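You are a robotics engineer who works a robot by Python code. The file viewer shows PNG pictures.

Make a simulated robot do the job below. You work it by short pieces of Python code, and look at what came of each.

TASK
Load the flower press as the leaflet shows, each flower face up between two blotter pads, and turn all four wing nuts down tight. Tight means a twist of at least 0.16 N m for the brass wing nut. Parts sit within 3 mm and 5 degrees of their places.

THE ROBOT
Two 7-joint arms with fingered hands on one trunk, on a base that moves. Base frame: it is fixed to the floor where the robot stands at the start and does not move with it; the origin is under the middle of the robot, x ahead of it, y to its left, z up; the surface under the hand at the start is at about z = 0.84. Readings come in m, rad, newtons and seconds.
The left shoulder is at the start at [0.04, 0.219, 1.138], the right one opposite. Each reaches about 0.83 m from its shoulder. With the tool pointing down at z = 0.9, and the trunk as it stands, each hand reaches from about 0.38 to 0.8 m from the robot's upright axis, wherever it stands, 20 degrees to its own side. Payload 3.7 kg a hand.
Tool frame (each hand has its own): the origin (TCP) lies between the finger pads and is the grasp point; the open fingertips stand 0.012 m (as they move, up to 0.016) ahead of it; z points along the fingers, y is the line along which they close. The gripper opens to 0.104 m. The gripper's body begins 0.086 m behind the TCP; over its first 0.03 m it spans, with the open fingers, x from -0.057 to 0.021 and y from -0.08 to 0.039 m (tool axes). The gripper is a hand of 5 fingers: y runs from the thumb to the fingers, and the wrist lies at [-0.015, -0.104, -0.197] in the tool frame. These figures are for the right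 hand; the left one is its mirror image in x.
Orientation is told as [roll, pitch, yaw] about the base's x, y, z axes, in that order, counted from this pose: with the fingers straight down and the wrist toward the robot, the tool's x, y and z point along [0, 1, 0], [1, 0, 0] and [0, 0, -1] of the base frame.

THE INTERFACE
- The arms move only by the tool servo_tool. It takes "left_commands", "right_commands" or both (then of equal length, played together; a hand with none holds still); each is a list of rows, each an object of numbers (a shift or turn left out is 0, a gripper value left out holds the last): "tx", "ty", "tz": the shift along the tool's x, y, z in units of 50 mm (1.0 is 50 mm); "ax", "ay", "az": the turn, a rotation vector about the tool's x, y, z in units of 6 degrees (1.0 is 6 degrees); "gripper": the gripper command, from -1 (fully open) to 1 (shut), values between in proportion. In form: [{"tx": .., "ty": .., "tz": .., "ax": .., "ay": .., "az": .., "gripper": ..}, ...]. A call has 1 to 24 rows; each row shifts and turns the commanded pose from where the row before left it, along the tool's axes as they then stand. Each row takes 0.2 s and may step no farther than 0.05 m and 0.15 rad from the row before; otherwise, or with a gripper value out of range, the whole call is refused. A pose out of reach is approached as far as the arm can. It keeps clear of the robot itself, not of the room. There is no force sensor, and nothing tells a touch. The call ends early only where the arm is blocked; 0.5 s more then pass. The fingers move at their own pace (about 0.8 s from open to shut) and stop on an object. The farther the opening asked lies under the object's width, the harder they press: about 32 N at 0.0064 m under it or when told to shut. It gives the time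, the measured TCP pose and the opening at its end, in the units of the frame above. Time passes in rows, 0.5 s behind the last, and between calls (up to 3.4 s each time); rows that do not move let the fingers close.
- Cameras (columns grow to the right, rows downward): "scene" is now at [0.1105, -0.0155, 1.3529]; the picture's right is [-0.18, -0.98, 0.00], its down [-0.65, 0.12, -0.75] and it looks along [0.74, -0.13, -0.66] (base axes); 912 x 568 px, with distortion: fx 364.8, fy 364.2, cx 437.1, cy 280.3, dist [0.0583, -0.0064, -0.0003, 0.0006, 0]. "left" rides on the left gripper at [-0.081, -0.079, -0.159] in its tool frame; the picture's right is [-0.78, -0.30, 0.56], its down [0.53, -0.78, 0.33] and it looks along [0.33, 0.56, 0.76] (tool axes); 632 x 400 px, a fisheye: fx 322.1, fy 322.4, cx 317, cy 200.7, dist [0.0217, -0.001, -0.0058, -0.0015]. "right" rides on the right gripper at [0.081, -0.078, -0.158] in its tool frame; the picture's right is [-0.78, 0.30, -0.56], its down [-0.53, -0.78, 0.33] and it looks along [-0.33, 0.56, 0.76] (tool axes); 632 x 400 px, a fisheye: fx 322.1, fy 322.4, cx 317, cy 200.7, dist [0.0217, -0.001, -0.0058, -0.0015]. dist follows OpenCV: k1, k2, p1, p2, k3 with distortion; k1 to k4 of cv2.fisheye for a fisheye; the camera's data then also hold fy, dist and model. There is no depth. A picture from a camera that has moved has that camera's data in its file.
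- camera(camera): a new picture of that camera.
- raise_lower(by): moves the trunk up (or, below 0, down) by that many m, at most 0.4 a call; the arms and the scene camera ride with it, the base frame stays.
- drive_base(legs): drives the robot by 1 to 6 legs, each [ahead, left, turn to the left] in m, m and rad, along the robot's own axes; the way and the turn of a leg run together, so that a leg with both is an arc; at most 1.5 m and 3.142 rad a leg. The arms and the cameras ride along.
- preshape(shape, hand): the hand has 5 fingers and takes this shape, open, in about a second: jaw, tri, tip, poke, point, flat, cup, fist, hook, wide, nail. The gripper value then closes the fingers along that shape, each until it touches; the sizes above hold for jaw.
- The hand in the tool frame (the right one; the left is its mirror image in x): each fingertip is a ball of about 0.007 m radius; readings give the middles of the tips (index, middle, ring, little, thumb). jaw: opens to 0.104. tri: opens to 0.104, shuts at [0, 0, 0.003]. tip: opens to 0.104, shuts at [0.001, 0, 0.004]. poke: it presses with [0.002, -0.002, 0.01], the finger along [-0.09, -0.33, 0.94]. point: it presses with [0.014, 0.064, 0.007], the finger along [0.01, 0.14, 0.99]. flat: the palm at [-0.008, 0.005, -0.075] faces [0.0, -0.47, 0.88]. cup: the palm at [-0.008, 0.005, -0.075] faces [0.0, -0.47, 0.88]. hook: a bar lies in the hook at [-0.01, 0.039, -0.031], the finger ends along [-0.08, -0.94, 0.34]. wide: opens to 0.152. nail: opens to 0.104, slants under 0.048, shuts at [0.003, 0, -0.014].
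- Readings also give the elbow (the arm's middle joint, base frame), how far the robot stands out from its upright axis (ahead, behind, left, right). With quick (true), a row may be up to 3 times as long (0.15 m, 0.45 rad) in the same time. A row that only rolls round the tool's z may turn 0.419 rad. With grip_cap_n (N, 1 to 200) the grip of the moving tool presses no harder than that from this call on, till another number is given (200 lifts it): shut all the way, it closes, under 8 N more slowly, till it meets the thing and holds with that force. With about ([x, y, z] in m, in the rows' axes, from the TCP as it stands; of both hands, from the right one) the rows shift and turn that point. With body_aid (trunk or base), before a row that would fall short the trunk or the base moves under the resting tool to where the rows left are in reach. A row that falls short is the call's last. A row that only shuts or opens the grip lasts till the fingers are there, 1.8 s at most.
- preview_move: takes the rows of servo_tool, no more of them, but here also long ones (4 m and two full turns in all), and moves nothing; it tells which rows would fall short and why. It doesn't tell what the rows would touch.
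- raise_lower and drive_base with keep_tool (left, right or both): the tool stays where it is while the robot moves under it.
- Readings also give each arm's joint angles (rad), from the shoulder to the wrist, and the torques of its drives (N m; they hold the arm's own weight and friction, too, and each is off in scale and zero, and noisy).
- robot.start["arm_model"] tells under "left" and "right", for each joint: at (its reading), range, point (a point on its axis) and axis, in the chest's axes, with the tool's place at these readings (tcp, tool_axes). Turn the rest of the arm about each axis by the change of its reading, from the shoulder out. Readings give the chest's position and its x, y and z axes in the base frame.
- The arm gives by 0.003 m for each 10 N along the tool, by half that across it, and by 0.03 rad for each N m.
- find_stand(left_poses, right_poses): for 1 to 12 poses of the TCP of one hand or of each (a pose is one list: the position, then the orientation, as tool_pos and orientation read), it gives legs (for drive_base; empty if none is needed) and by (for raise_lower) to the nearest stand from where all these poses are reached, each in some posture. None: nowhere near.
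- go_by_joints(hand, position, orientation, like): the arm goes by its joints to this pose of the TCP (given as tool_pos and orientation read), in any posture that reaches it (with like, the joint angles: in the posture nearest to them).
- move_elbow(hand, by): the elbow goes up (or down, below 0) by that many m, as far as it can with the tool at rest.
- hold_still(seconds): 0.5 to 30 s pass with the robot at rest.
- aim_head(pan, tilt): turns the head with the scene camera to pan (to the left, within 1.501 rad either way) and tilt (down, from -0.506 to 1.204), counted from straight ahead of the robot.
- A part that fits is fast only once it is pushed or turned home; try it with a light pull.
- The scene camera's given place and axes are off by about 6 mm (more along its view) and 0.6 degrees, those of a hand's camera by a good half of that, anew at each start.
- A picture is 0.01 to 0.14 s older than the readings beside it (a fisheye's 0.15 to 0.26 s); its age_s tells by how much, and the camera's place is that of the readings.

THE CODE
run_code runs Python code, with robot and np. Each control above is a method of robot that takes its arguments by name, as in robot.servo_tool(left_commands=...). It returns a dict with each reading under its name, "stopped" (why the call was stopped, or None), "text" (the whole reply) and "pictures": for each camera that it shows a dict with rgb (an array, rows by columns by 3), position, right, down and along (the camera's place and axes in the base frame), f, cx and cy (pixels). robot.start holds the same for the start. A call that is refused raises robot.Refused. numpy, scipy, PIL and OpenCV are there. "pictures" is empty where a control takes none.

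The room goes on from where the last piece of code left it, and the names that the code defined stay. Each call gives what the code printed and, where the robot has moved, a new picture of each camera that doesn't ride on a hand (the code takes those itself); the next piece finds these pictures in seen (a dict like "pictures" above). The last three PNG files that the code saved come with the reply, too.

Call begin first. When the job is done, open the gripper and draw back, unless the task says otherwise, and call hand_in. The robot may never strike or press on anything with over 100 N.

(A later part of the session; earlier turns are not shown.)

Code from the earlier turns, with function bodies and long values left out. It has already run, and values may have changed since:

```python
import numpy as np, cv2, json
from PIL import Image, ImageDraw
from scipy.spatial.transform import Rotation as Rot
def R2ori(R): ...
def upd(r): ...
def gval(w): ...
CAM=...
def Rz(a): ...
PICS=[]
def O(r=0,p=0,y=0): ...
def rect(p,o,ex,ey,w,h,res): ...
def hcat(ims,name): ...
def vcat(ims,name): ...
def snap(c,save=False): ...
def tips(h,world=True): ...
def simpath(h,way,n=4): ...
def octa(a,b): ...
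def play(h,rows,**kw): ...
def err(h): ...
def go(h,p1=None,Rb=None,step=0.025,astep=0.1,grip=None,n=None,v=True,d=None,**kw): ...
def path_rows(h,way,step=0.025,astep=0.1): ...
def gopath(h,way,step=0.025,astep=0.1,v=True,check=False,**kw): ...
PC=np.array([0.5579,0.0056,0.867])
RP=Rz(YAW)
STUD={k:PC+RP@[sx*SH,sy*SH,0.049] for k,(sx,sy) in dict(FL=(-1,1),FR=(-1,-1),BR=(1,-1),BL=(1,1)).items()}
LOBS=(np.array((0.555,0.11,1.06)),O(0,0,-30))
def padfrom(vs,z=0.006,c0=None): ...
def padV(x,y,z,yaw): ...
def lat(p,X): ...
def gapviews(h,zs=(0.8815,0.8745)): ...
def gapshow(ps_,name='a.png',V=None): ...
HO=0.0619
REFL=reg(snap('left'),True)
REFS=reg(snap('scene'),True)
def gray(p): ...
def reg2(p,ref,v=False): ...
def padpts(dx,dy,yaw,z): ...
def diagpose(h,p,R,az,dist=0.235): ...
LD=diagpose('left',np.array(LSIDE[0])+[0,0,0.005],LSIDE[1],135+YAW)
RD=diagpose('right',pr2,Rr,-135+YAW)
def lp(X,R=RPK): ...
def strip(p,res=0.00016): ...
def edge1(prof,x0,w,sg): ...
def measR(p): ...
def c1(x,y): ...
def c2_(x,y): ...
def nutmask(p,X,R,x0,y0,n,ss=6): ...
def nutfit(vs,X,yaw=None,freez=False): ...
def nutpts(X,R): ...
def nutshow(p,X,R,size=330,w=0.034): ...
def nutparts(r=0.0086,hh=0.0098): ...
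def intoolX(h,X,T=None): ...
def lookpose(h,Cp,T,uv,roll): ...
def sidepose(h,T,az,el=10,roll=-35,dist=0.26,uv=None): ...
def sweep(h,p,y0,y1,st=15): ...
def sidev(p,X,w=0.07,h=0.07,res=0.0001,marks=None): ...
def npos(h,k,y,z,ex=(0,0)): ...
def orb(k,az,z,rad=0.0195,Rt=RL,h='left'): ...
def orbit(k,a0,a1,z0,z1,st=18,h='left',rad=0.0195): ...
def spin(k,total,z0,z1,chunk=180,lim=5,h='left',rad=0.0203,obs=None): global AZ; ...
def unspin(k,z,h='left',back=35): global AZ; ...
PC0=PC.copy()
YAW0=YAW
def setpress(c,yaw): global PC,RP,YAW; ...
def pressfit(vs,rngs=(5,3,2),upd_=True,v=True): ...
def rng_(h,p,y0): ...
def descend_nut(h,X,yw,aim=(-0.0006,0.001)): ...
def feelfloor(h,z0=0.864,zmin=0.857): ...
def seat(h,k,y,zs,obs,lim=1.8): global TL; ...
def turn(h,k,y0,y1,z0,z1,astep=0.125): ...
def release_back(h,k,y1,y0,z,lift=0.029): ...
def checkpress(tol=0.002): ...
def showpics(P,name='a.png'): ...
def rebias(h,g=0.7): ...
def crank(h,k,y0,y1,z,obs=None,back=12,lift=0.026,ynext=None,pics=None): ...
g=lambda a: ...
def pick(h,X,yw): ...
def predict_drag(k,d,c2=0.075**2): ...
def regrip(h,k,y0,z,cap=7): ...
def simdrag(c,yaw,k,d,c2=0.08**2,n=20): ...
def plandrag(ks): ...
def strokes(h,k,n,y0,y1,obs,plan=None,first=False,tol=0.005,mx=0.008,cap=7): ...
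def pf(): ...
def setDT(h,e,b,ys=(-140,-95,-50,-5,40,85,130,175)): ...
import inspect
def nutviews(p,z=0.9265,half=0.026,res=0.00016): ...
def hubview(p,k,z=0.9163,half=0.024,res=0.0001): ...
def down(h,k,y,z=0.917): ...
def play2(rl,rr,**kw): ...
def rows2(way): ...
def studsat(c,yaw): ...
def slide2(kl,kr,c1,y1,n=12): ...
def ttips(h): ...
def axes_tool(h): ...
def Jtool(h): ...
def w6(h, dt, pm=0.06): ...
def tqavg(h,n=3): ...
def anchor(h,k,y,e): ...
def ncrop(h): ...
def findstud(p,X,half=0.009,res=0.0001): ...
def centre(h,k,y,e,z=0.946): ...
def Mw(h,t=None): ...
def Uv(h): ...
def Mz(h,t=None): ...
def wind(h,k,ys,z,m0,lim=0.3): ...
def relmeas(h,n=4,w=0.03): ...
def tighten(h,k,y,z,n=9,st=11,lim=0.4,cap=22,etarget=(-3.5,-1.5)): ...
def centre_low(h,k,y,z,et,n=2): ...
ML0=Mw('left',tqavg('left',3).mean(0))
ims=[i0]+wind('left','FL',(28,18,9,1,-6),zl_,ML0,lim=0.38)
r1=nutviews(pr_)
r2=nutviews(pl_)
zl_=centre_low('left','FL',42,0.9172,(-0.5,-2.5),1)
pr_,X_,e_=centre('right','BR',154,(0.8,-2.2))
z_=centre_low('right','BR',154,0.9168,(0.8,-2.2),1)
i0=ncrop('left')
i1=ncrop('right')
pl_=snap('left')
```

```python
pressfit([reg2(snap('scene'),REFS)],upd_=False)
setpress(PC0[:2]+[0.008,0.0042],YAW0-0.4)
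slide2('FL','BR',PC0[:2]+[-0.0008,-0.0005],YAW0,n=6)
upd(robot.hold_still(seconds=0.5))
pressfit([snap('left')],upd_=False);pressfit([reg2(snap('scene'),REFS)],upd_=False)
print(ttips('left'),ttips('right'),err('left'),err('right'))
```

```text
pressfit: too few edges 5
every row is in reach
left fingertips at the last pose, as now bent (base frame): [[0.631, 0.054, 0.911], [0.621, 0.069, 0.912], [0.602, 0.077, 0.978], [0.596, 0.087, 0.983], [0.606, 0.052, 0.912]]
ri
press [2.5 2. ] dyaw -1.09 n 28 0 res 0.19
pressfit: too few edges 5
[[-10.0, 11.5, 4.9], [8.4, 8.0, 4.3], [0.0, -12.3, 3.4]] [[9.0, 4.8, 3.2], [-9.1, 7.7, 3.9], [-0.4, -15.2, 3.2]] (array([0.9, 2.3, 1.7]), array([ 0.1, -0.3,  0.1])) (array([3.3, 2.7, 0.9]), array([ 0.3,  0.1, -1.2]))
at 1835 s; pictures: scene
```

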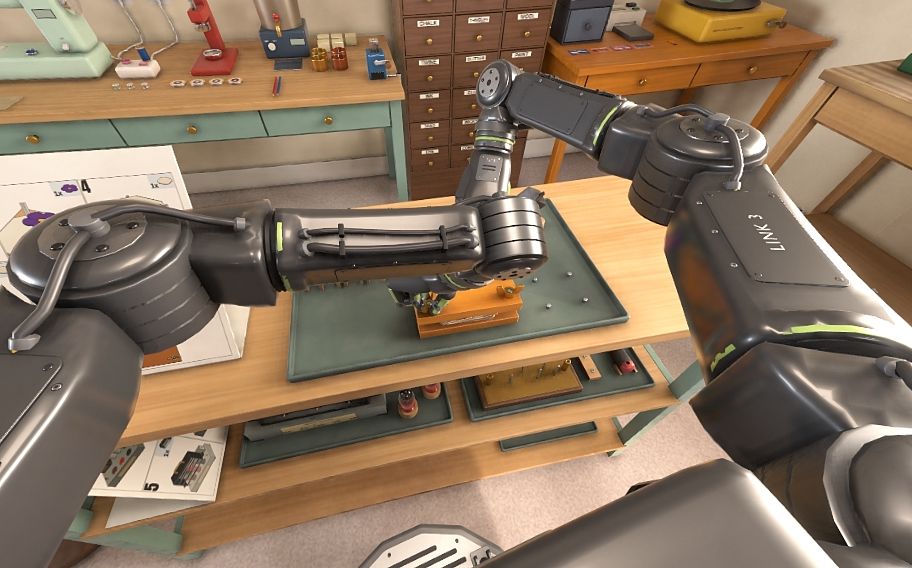

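```python
setpress(PC0[:2]+[0.002,0.0018],YAW0-0.8)
slide2('FL','BR',PC0[:2],YAW0,n=3)
upd(robot.hold_still(seconds=0.5))
pressfit([snap('left')],upd_=False)
play2([{'gripper':gval(0.028)}],[{'gripper':gval(0.028)}])
go('left',d=(0,0,0.035),step=0.008);go('right',d=(0,0,0.035),step=0.008)
gopath('right',[(np.array([0.60,-0.09,1.0]),O(0,0,110)),(np.array([0.56,-0.10,1.03]),O(0,0,50))],check=True)
gopath('left',[(np.array([0.52,0.09,1.01]),O(0,0,5)),LOBS],check=True)
upd(robot.hold_still(seconds=0.5))
pr_=snap('right');pl_=snap('left');ps_=reg2(snap('scene'),REFS)
pressfit([pr_],upd_=False);pressfit([pl_],upd_=False)
try: pressfit([reg2(pl_,REFL)],upd_=False)
except Exception as e_: print(e_)
pressfit([ps_])
r1=nutviews(pr_);r2=nutviews(pl_)
vcat([hcat(r1,'t.png'),hcat(r2,'t.png')],'a.png')
```

```text
every row is in reach
left fingertips at the last pose, as now bent (base frame): [[0.63, 0.052, 0.91], [0.619, 0.067, 0.911], [0.601, 0.077, 0.981], [0.594, 0.087, 0.986], [0.605, 0.051, 0.912]]
righ
press [2.7 0.5] dyaw -0.51 n 56 1 res 0.15
left cmd [0.4945 0.0664 0.9508] err [-1.1 -1.   0.4] [ 0.   0.1 -0.1] open 0.0305
right cmd [ 0.6144 -0.0604  0.9513] err [ 0.8 -0.4  0.5] [ 0.1  0.5 -1.2] open 0.0264
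right cmd [ 0.56 -0.1   1.03] err [1.7 2.2 0.7] [ 0.2  0.3 -1.4] open 0.0264
left cmd [0.555 0.11  1.06 ] err [-0.7  1.2  0.1] [-0.1  0.1 -0.1] open 0.0305
press [2.7 1.6] dyaw -0.08 n 33 1 res 0.08
press [-0.9  0.9] dyaw -0.17 n 52 1 res 0.04
press [ 1.  -0.5] dyaw 0.04 n 52 1 res 0.02
press [1.7 0.6] dyaw -0.12 n 31 1 res 0.04
at 1849 s; pictures: scene, t.png, a.png
```

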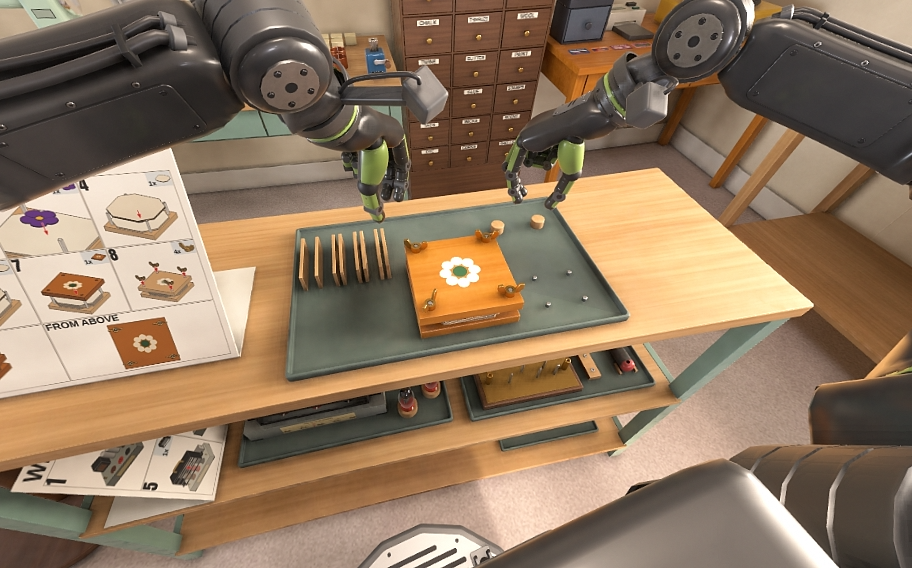

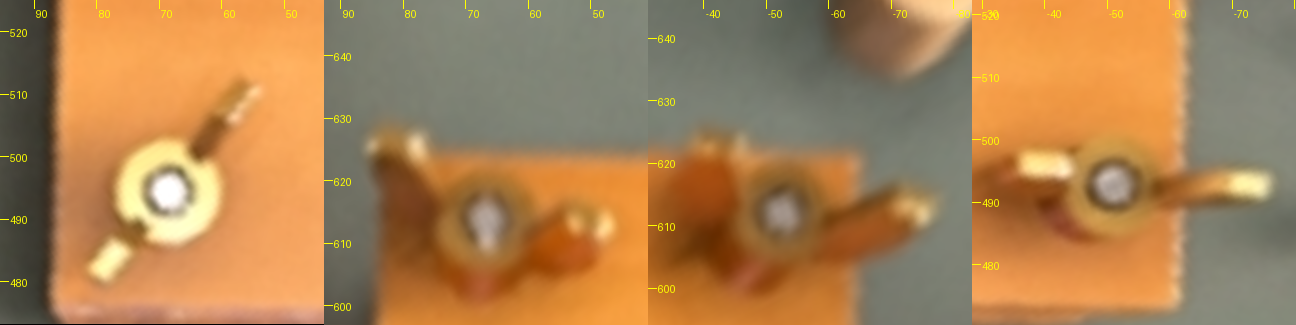

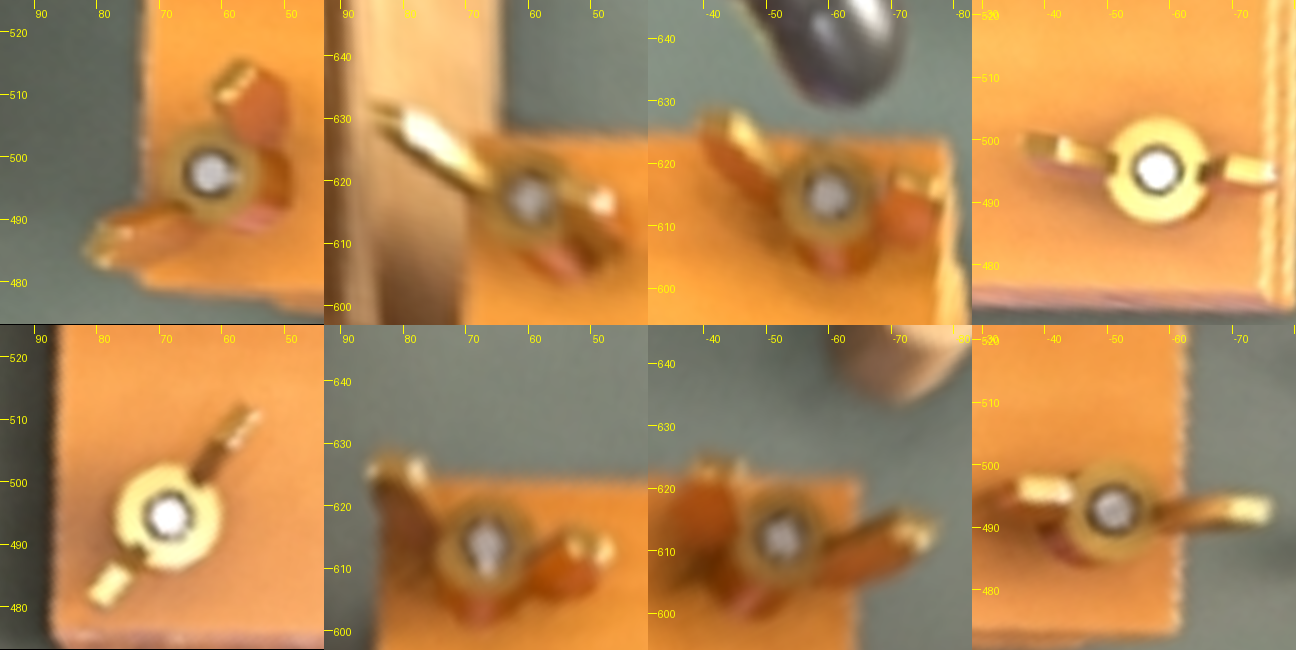

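```python
print(LD,RD)
for h,(p_,R_) in (('left',LD[:2]),('right',RD[:2])):
    print(h,p_,np.degrees(R2ori(R_)),'cam',p_+R_@CAM[h][0])
    print((p_+tips(h,False)@R_.T).round(3))
```

```text
(array([0.503 , 0.0341, 0.957 ]), array([[ 0.    , -0.4407,  0.8976],
       [-0.    , -0.8976, -0.4407],
       [ 1.    , -0.    , -0.    ]])) (array([ 0.5031, -0.0234,  0.9634]), array([[ 0.    , -0.3927,  0.9197],
       [ 0.    ,  0.9197,  0.3927],
       [-1.    ,  0.    ,  0.    ]]))
left [0.503  0.0341 0.957 ] [  90.      0.   -116.15] cam [0.3951 0.1751 0.876 ]
[[0.496 0.013 0.948]
 [0.497 0.013 0.966]
 [0.456 0.064 0.982]
 [0.451 0.068 0.994]
 [0.515 0.053 0.957]]
right [ 0.5031 -0.0234  0.9634] [-90.       0.     113.1199] cam [ 0.3884 -0.1572  0.8824]
[[ 0.499 -0.003  0.955]
 [ 0.499 -0.003  0.971]
 [ 0.455 -0.052  0.988]
 [ 0.45  -0.055  1.   ]
 [ 0.515 -0.042  0.963]]
at 1849 s; pictures: none, as the robot has not moved
```

```python
def tiltup(h,D,deg):
    p,R=D;cam=p+R@CAM[h][0];ax=np.cross(R[:,2],[0,0,1]);ax/=np.linalg.norm(ax)
    R2=Rot.from_rotvec(ax*np.radians(deg)).as_matrix()@R
    return cam-R2@CAM[h][0],R2
LD2=tiltup('left',LD,4);RD2=tiltup('right',RD,4);print(LD2[0],RD2[0])
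gopath('right',[(np.array([0.55,-0.21,1.07]),O(0,0,50))],check=True)
way=[(LD2[0]+[0,0.02,0.11],LD2[1]),(LD2[0]+[0,0,0.03],LD2[1])]
simpath('left',way)
print(robot.preview_move(left_commands=path_rows('left',way+[LD2],0.3,0.5))['text'][:200])
```

```text
[0.4976 0.0367 0.9679] [ 0.4976 -0.0258  0.9743]
right cmd [ 0.55 -0.21  1.07] err [-0.9  3.5 -1.2] [ 0.1  0.3 -1.1] open 0.0264
[0.4976 0.0567 1.0779] z [ 0.9  -0.44  0.07] [ 1.66  0.42 -1.87  2.19 -0.59 -0.61  0.52] err 0.0001 elbow [0.36 0.52 1.16] wrist [0.37 0.24 1.08]
[0.4976 0.0367 0.9979] z [ 0.9  -0.44  0.07] [ 1.42  0.34 -1.92  2.06 -0.82 -0.64  0.52] err 0.0000 elbow [0.37 0.5  1.09] wrist [0.37 0.22 1.  ]
every row is in reach
left fingertips at the last pose, as now bent (base frame): [[0.6, 0.008, 0.959], [0.6, 0.009, 0.977], [0.573, 0.069, 0.988], [0.568, 0.075, 0.999], [0.628, 0.042, 0.968]]
at 1850 s; pictures: scene
```

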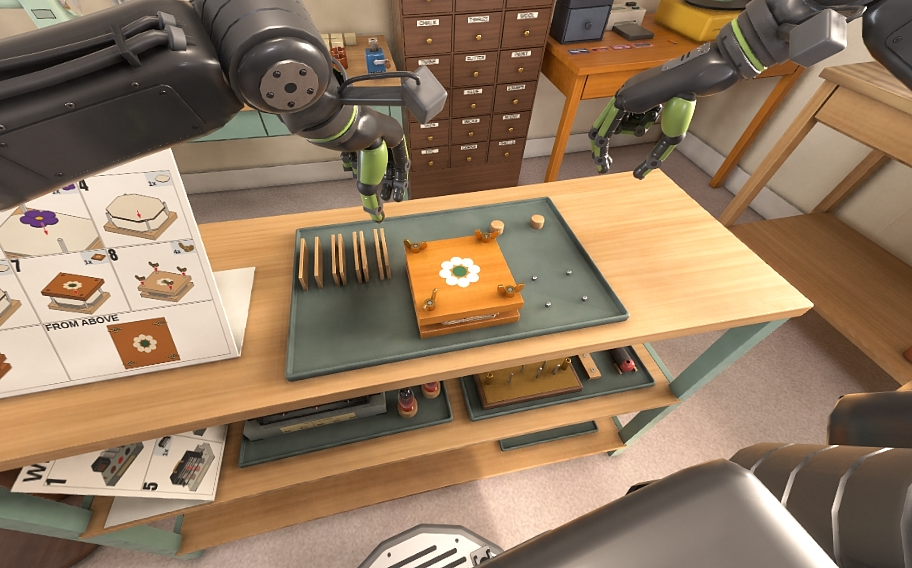

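```python
gopath('left',way,check=True)
upd(robot.hold_still(seconds=0.5));pl_=snap('left');print(pl_['position'])
Image.fromarray(pl_['rgb']).resize((1264,800),Image.BICUBIC).save('a.png')
```

```text
left cmd [0.4976 0.0367 0.9979] err [-2.1 -0.3 -0.1] [-0.3  0.1  0.1] open 0.0304
[0.3954 0.1738 0.9083]
at 1856 s; pictures: scene, a.png
```

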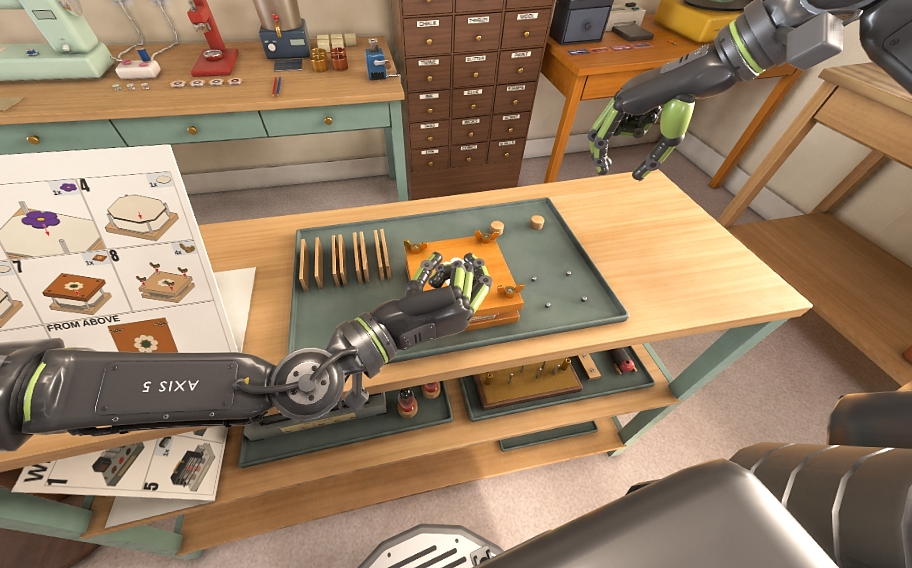

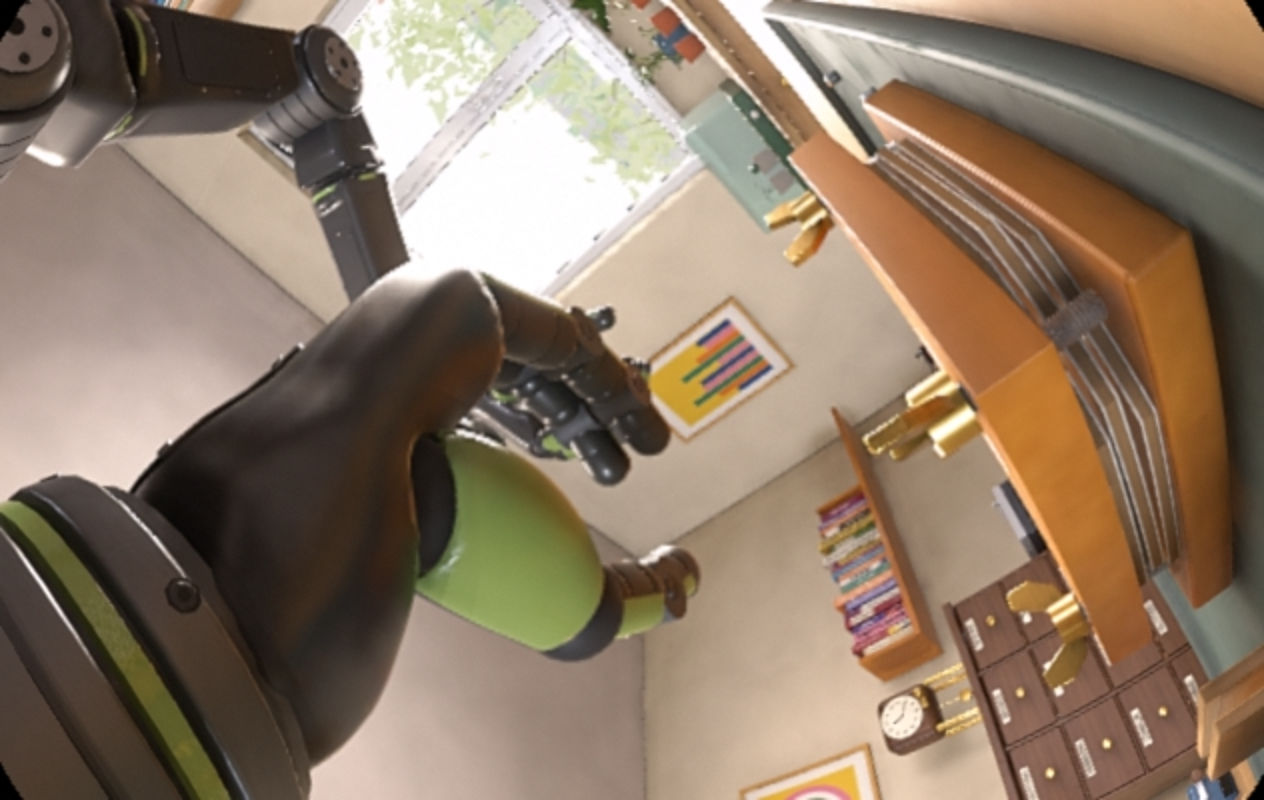

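```python
vs=gapviews('left',zs=(0.9048,0.8815,0.8745))
hcat([sidev(vs[0],STUD[k]-[0,0,0.005],0.05,0.04,0.0001) for k in ('BL','FL','FR')],'b.png')
gapshow(vs[1:],'a.png');VL_end=vs
```

```text
[0.3949 0.1756 0.9038]
[0.3968 0.1753 0.8829]
[0.3969 0.1738 0.8742]
studs {'FL': array([-1.]), 'FR': array([87.8]), 'BR': array([0.5]), 'BL': array([-87.3])}
pink centred would span -32.2 32.3
purple centred would span -29.6 29.0
at 1862 s; pictures: scene, b.png, a.png
```

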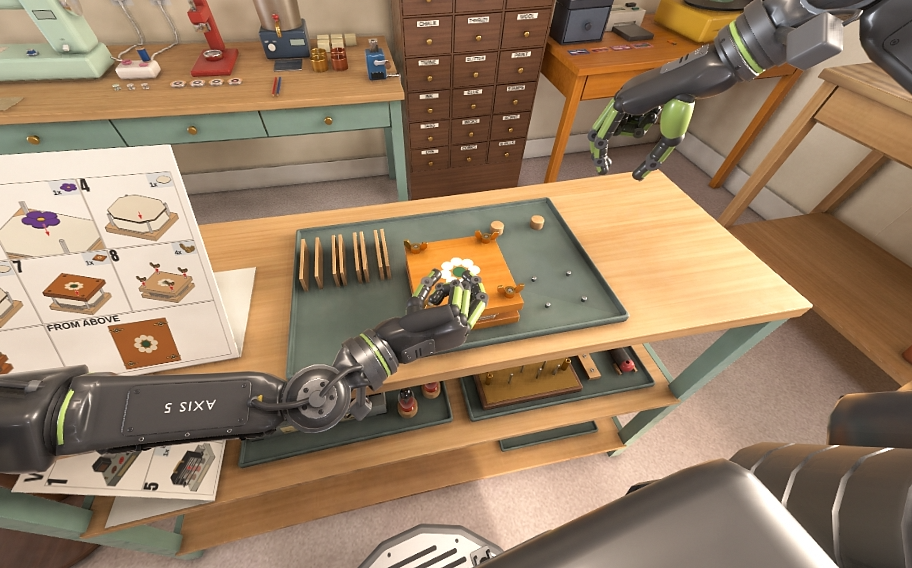

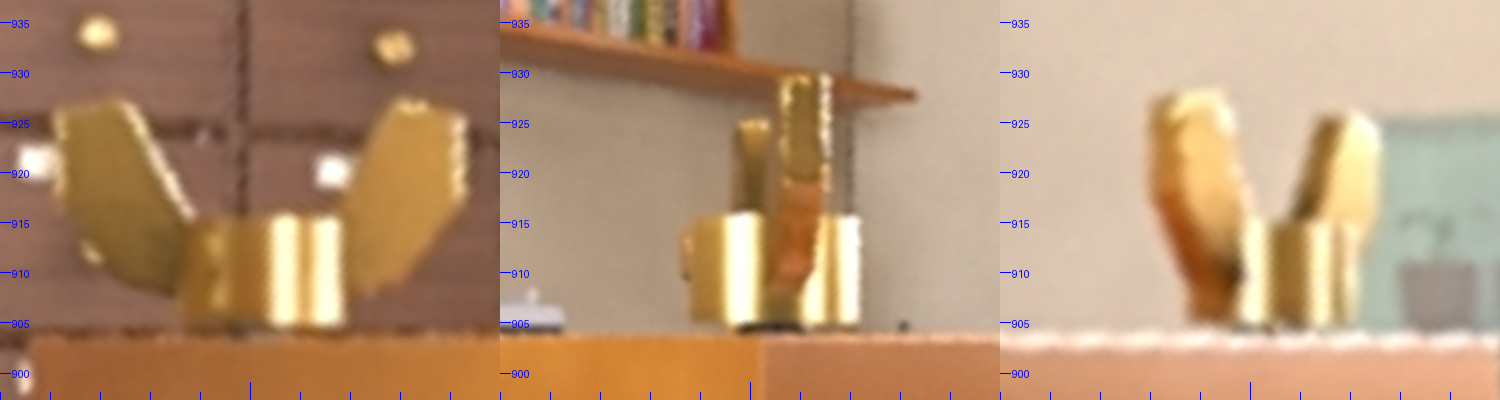

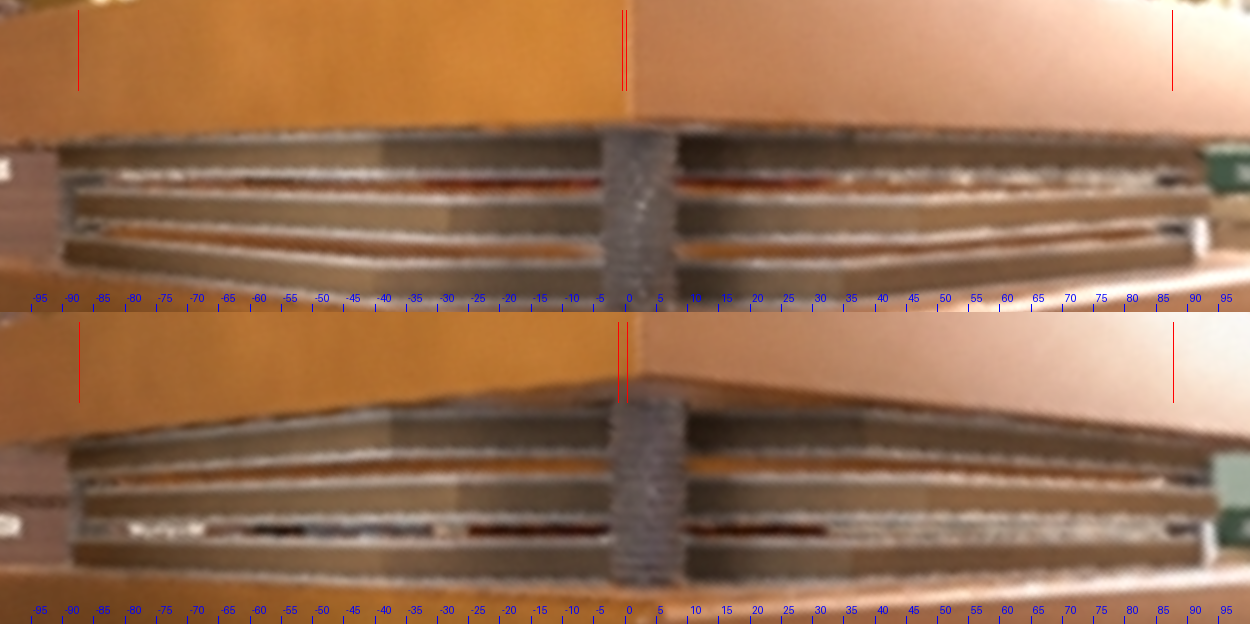

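```python
old=[p for p in PICS if p['cam']=='left' and np.linalg.norm(p['position'][:2]-[0.395,0.175])<0.012 and p['position'][2]<0.886]
for p in old: print(p['id'],p['position'])
oldR=[p for p in PICS if p['cam']=='right' and np.linalg.norm(p['position'][:2]-[0.388,-0.157])<0.012 and p['position'][2]<0.886]
for p in oldR: print('R',p['id'],p['position'])
def stripv(p,C,x0=-0.1,w=0.2,res=0.00016,z0=0.024,hh=0.03):
    d=C-p['position'];d[2]=0;d/=np.linalg.norm(d);ex=np.array([d[1],-d[0],0])
    return rect(p,C+ex*x0+[0,0,z0],ex,(0,0,-1),w,hh,res)
def enh(im,g=0.6): return Image.fromarray((255*(np.asarray(im)/255.)**g).astype(np.uint8))
C0=np.r_[PC0[:2],0.867]
o_=[p for p in old if p['id']<VL_end[0]['id']]
hi=[p for p in o_ if p['position'][2]>0.879][-1];lo=[p for p in o_ if p['position'][2]<0.878][-1]
vcat([enh(stripv(hi,C0)),enh(stripv(VL_end[1],PC)),enh(stripv(lo,C0)),enh(stripv(VL_end[2],PC))],'a.png');print(hi['id'],lo['id'])
```

```text
538 [0.398  0.1739 0.8788]
539 [0.3975 0.1736 0.8792]
540 [0.3974 0.1736 0.8793]
541 [0.3985 0.1735 0.8763]
992 [0.3968 0.1753 0.8829]
993 [0.3969 0.1753 0.883 ]
994 [0.3969 0.1738 0.8742]
R 542 [ 0.3863 -0.1501  0.8844]
R 543 [ 0.3869 -0.1518  0.8823]
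R 544 [ 0.3862 -0.1511  0.8815]
R 545 [ 0.3874 -0.1518  0.875 ]
R 546 [ 0.3898 -0.1514  0.8826]
R 547 [ 0.3888 -0.1521  0.88  ]
R 550 [ 0.3888 -0.1521  0.88  ]
R 551 [ 0.3888 -0.1521  0.88  ]
R 552 [ 0.3888 -0.1521  0.88  ]
R 553 [ 0.3888 -0.1521  0.88  ]
R 554 [ 0.3888 -0.1521  0.88  ]
R 555 [ 0.3885 -0.1524  0.88  ]
R 556 [ 0.3887 -0.1524  0.8799]
R 557 [ 0.3887 -0.1526  0.8799]
540 541
at 1862 s; pictures: a.png
```

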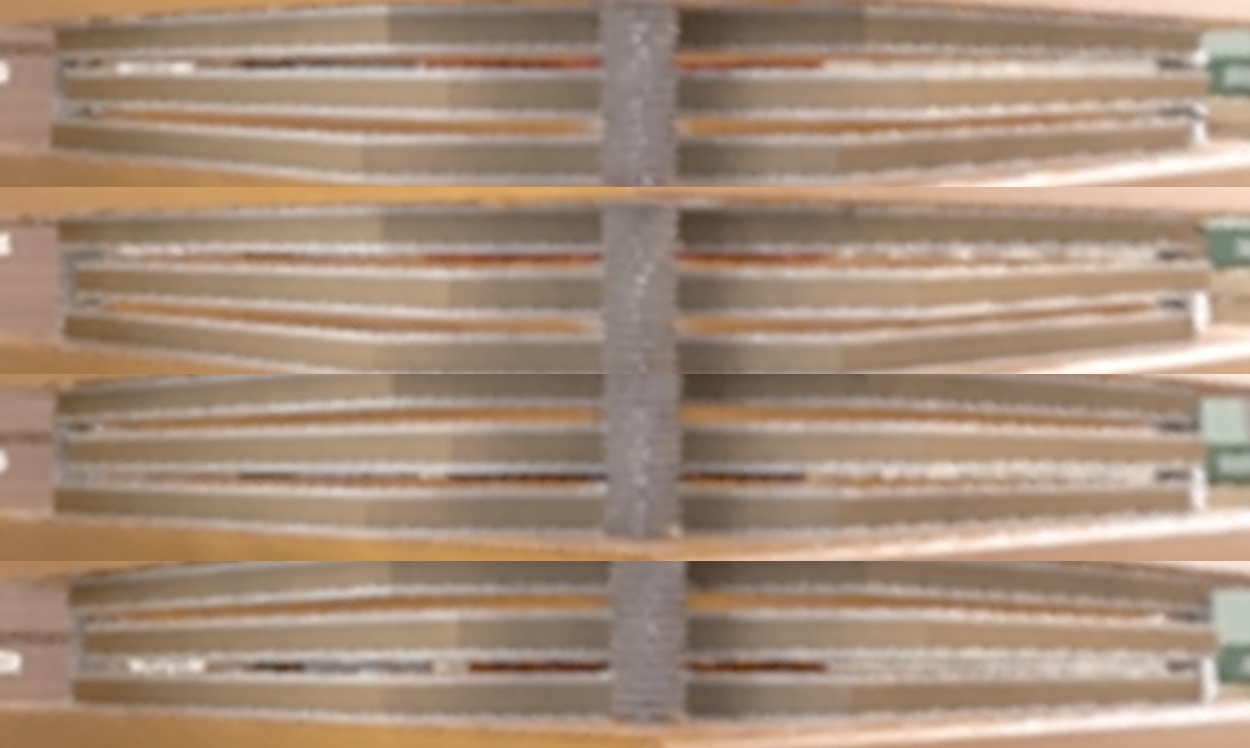

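```python
VL_end+=gapviews('left',zs=(0.8745,0.877,0.8805,0.8805))
gopath('left',[(LD2[0]+[0,0.0,0.04],LD2[1]),(LD2[0]+[-0.01,0.06,0.13],LD2[1]),(np.array([0.50,0.20,1.10]),O(0,0,-30))],check=True)
way=[(RD2[0]+[0,-0.02,0.11],RD2[1]),(RD2[0]+[0,0,0.03],RD2[1])]
simpath('right',way)
gopath('right',way,check=True)
vr=gapviews('right',zs=(0.9048,0.8815,0.880,0.877,0.8745,0.8745))
hcat([sidev(vr[0],STUD[k]-[0,0,0.005],0.05,0.04,0.0001) for k in ('FL','FR','BR')],'b.png')
vcat([enh(stripv(PICS[557],C0)),enh(stripv(vr[2],PC)),enh(stripv(PICS[545],C0)),enh(stripv(vr[4],PC))],'a.png')
```

```text
[0.3971 0.174  0.8747]
[0.3966 0.1756 0.8759]
[0.3953 0.1753 0.881 ]
[0.3957 0.175  0.8806]
left cmd [0.5 0.2 1.1] err [-0.6  2.5 -0.1] [-0.3  0.3 -0.1] open 0.0304
[ 0.4976 -0.0458  1.0843] z [0.92 0.39 0.07] [ 2.5   2.11 -2.43  2.37  2.44 -0.55 -2.7 ] err 0.0000 elbow [ 0.11 -0.35  1.01] wrist [ 0.36 -0.22  1.09]
[ 0.4976 -0.0258  1.0043] z [0.92 0.39 0.07] [ 2.35  2.11 -2.54  2.37  2.52 -0.49 -2.97] err 0.0305 elbow [ 0.09 -0.35  1.02] wrist [ 0.34 -0.21  1.04]
right cmd [ 0.4976 -0.0258  1.0043] err [ 2.2  2.8 -0.8] [ 0.2  0.4 -1. ] open 0.0264
[ 0.3873 -0.1503  0.9065]
[ 0.387  -0.1517  0.8805]
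[ 0.3867 -0.149   0.8802]
[ 0.386  -0.1483  0.8765]
[ 0.3852 -0.1486  0.8761]
[ 0.387  -0.149   0.8731]
at 1892 s; pictures: scene, b.png, a.png
```

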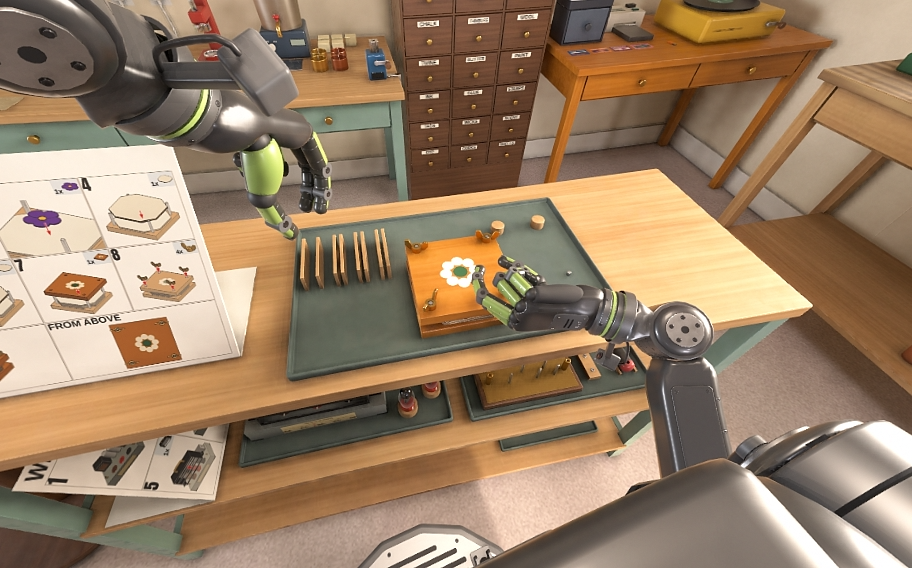

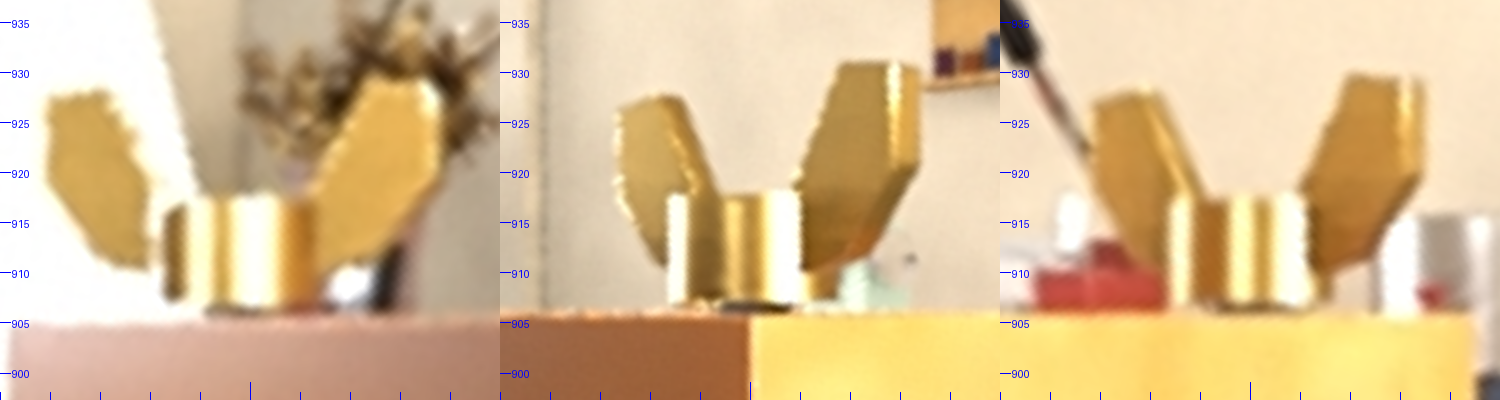

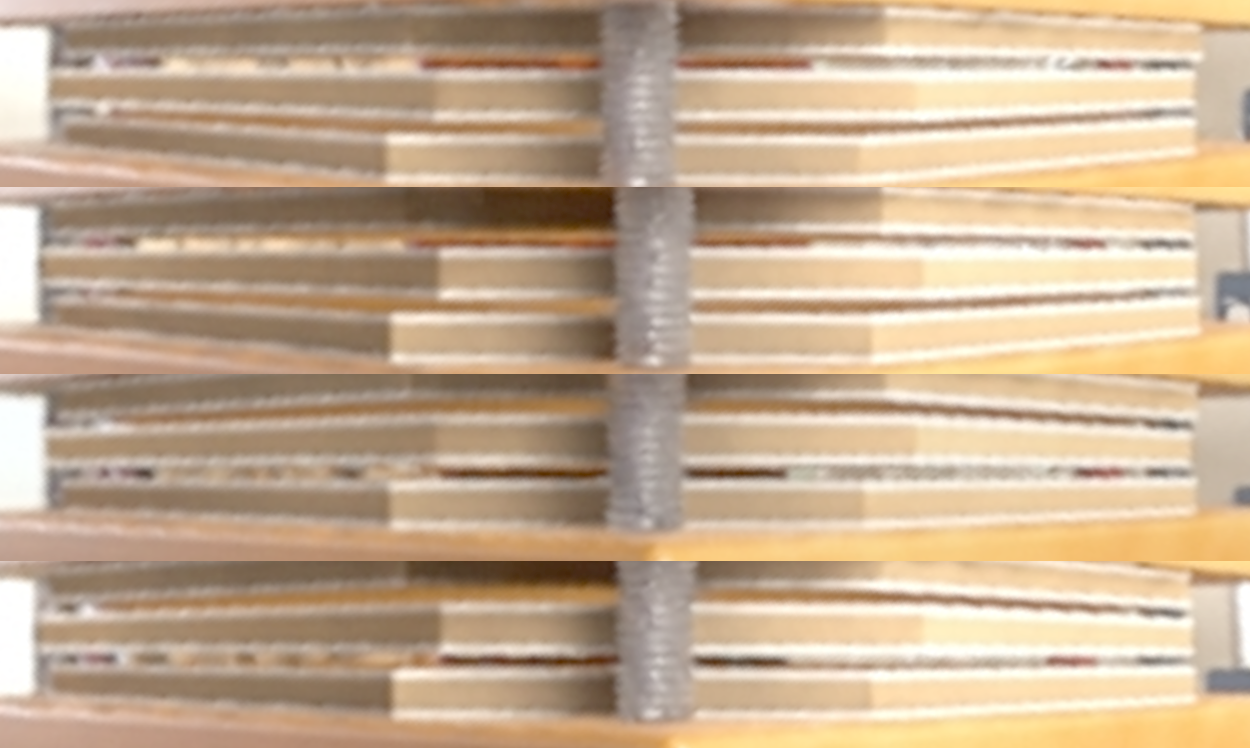

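```python
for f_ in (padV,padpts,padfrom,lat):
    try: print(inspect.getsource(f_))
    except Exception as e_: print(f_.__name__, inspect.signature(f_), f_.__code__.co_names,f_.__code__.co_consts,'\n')
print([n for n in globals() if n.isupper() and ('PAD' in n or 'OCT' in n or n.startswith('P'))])
print(HO)
def zoomrow(p,xs,w=0.016,res=0.00005):
    ims=[]
    for x in xs:
        I=enh(stripv(p,PC,x0=x-w/2,w=w,res=res,z0=0.026,hh=0.03),0.7);d=ImageDraw.Draw(I)
        for k in range(int(np.ceil((x-w/2)*1000)),int((x+w/2)*1000)+1):
            X=(k*1e-3-x+w/2)/res;d.line([X,I.height-(10 if k%2==0 else 5),X,I.height],fill=(0,0,255))
            if k%2==0: d.text((X-6,I.height-22),str(k),fill=(0,0,255))
        ims.append(I)
    return hcat(ims,'t.png')
vcat([zoomrow(VL_end[4],(-0.088,-0.034,0.003,0.041,0.090)),zoomrow(vr[3],(-0.090,-0.034,0.004,0.043,0.088))],'a.png')
```

```text
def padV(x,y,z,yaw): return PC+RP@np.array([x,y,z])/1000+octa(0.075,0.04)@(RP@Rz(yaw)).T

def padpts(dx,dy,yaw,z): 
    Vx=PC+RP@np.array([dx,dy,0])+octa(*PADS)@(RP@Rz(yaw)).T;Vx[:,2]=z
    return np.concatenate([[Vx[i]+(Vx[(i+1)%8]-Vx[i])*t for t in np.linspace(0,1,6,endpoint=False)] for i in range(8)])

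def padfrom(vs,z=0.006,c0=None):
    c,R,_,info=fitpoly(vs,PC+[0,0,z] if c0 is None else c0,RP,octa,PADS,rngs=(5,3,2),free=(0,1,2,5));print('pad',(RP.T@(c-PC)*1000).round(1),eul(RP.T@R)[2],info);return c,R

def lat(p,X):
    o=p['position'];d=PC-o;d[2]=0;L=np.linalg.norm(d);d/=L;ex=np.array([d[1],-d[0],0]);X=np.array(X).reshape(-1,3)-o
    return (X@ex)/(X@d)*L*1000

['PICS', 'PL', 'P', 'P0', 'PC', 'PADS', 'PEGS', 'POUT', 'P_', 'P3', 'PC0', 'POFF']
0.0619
at 1892 s; pictures: t.png, a.png
```

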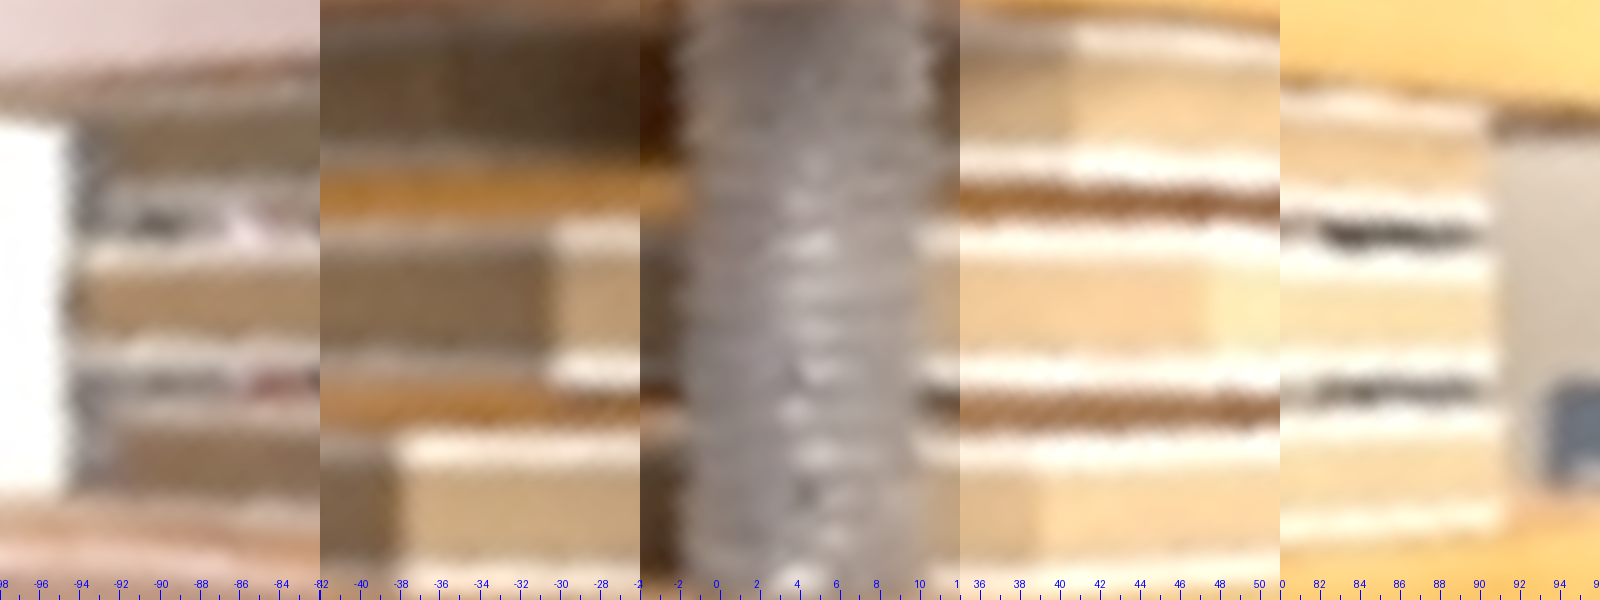

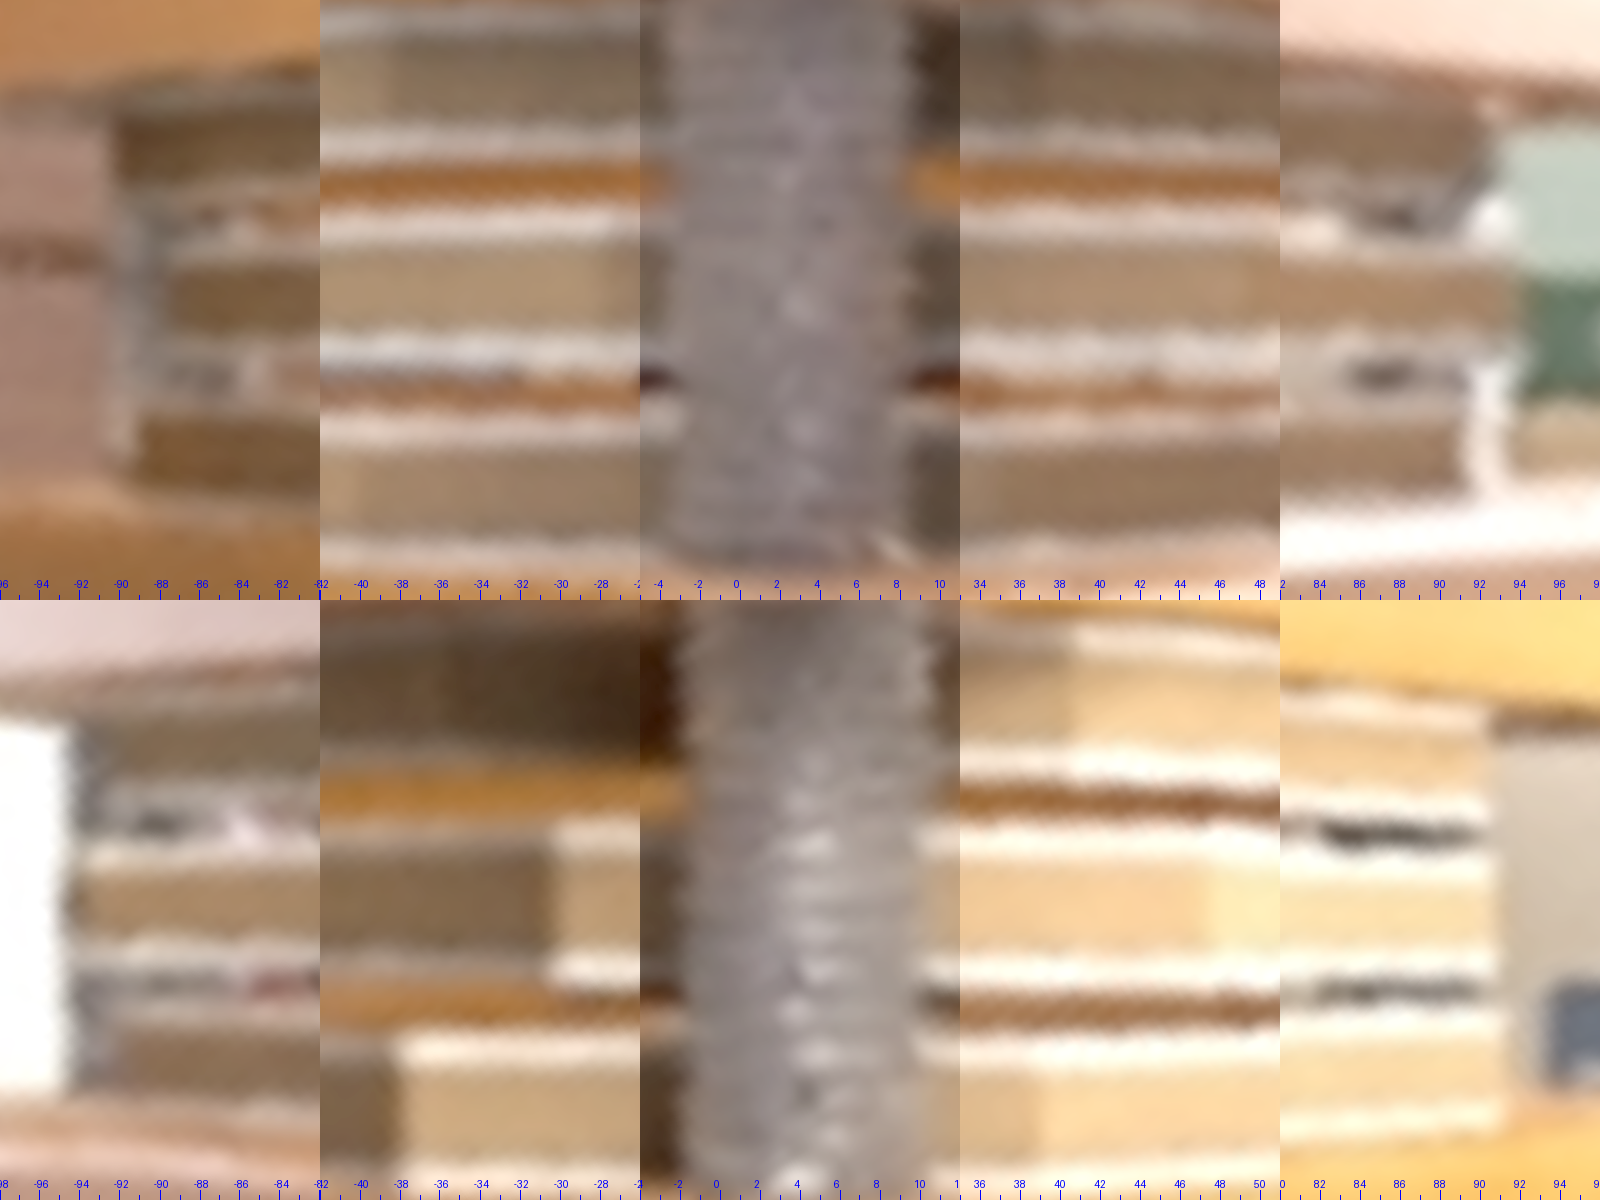

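```python
from scipy.optimize import least_squares
obs={'L':dict(p=VL_end[4],st=(-90.7,2.6,91.7),k=('BL','FL','FR'),pads={3:(-90.4,-38.5,37.0,92.3),2:(-87.7,-27.7,47.2,94.0),1:(-89.2,-40.3,34.6,91.3)}),
     'R':dict(p=vr[3],st=(-94.6,4.25,90.3),k=('FL','FR','BR'),pads={3:(-92.3,-35.6,40.5,90.5),2:(-94.2,-30.4,47.4,90.9),1:(-92.0,-38.0,39.0,91.3)})}
def lat2(p,X,cam):
    o=p['position'];d=(PC-o)[:2];L=np.linalg.norm(d);d=d/L;a=cam[2]*1e-3
    d=np.array([d[0]*np.cos(a)-d[1]*np.sin(a),d[0]*np.sin(a)+d[1]*np.cos(a)]);ex=np.array([d[1],-d[0]])
    X=np.array(X).reshape(-1,np.shape(X)[-1])[:,:2]-o[:2]-np.array(cam[:2])*1e-3
    return (X@ex)/(X@d)*L*1000,X@d
def resid(x):
    r=[];a,b=x[15:17]
    for i,(n,o) in enumerate(obs.items()):
        cam=x[3*i:3*i+3];p=o['p'];l,_=lat2(p,[STUD[k] for k in o['k']],cam)
        r+=list((l+np.array([-4.0,0,4.0])-o['st'])/np.array([0.4,0.2,0.4]))+list(cam[:2]/5)
        for j,m in o['pads'].items():
            t=x[6+3*(j-1):9+3*(j-1)];V=PC+RP@np.r_[t[:2],0]/1000+octa(a/1000,b/1000)@(RP@Rz(t[2])).T
            l,dep=lat2(p,V,cam);near=np.sort(l[np.argsort(dep)[:2]])
            r+=list((np.array([l.min(),near[0],near[1],l.max()])-m)/0.35)
    return np.r_[r,(a-75)/1,(b-40)/1]
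s_=least_squares(resid,np.r_[np.zeros(15),75,40]);cov=np.linalg.inv(s_.jac.T@s_.jac)
print('cams',s_.x[:6].round(1),'dims',s_.x[15:].round(2),'rms',np.sqrt(np.mean(s_.fun**2)).round(2))
for j in (1,2,3): print('pad',j,s_.x[3+3*j:6+3*j].round(2),'|t| %.2f'%np.linalg.norm(s_.x[3+3*j:5+3*j]),'sd',np.sqrt(np.diag(cov))[3+3*j:6+3*j].round(2))
vcat([zoomrow(VL_end[5],(-0.088,-0.031,0.003,0.032,0.090)),zoomrow(VL_end[3],(-0.088,-0.026,0.003,0.031,0.090))],'a.png')
vcat([zoomrow(vr[2],(-0.090,-0.034,0.004,0.030,0.088)),zoomrow(vr[4],(-0.090,-0.030,0.004,0.026,0.088))],'b.png')
```

```text
cams [ 2.1  2.2 -8.1  1.   1.4 -6.3] dims [75.1  40.16] rms 0.76
pad 1 [ 0.98 -0.35 -2.14] |t| 1.04 sd [0.18 0.27 0.16]
pad 2 [-1.31 -1.52  2.13] |t| 2.01 sd [0.17 0.27 0.16]
pad 3 [ 0.79  0.14 -0.91] |t| 0.80 sd [0.18 0.27 0.16]
at 1892 s; pictures: a.png, t.png, b.png
```

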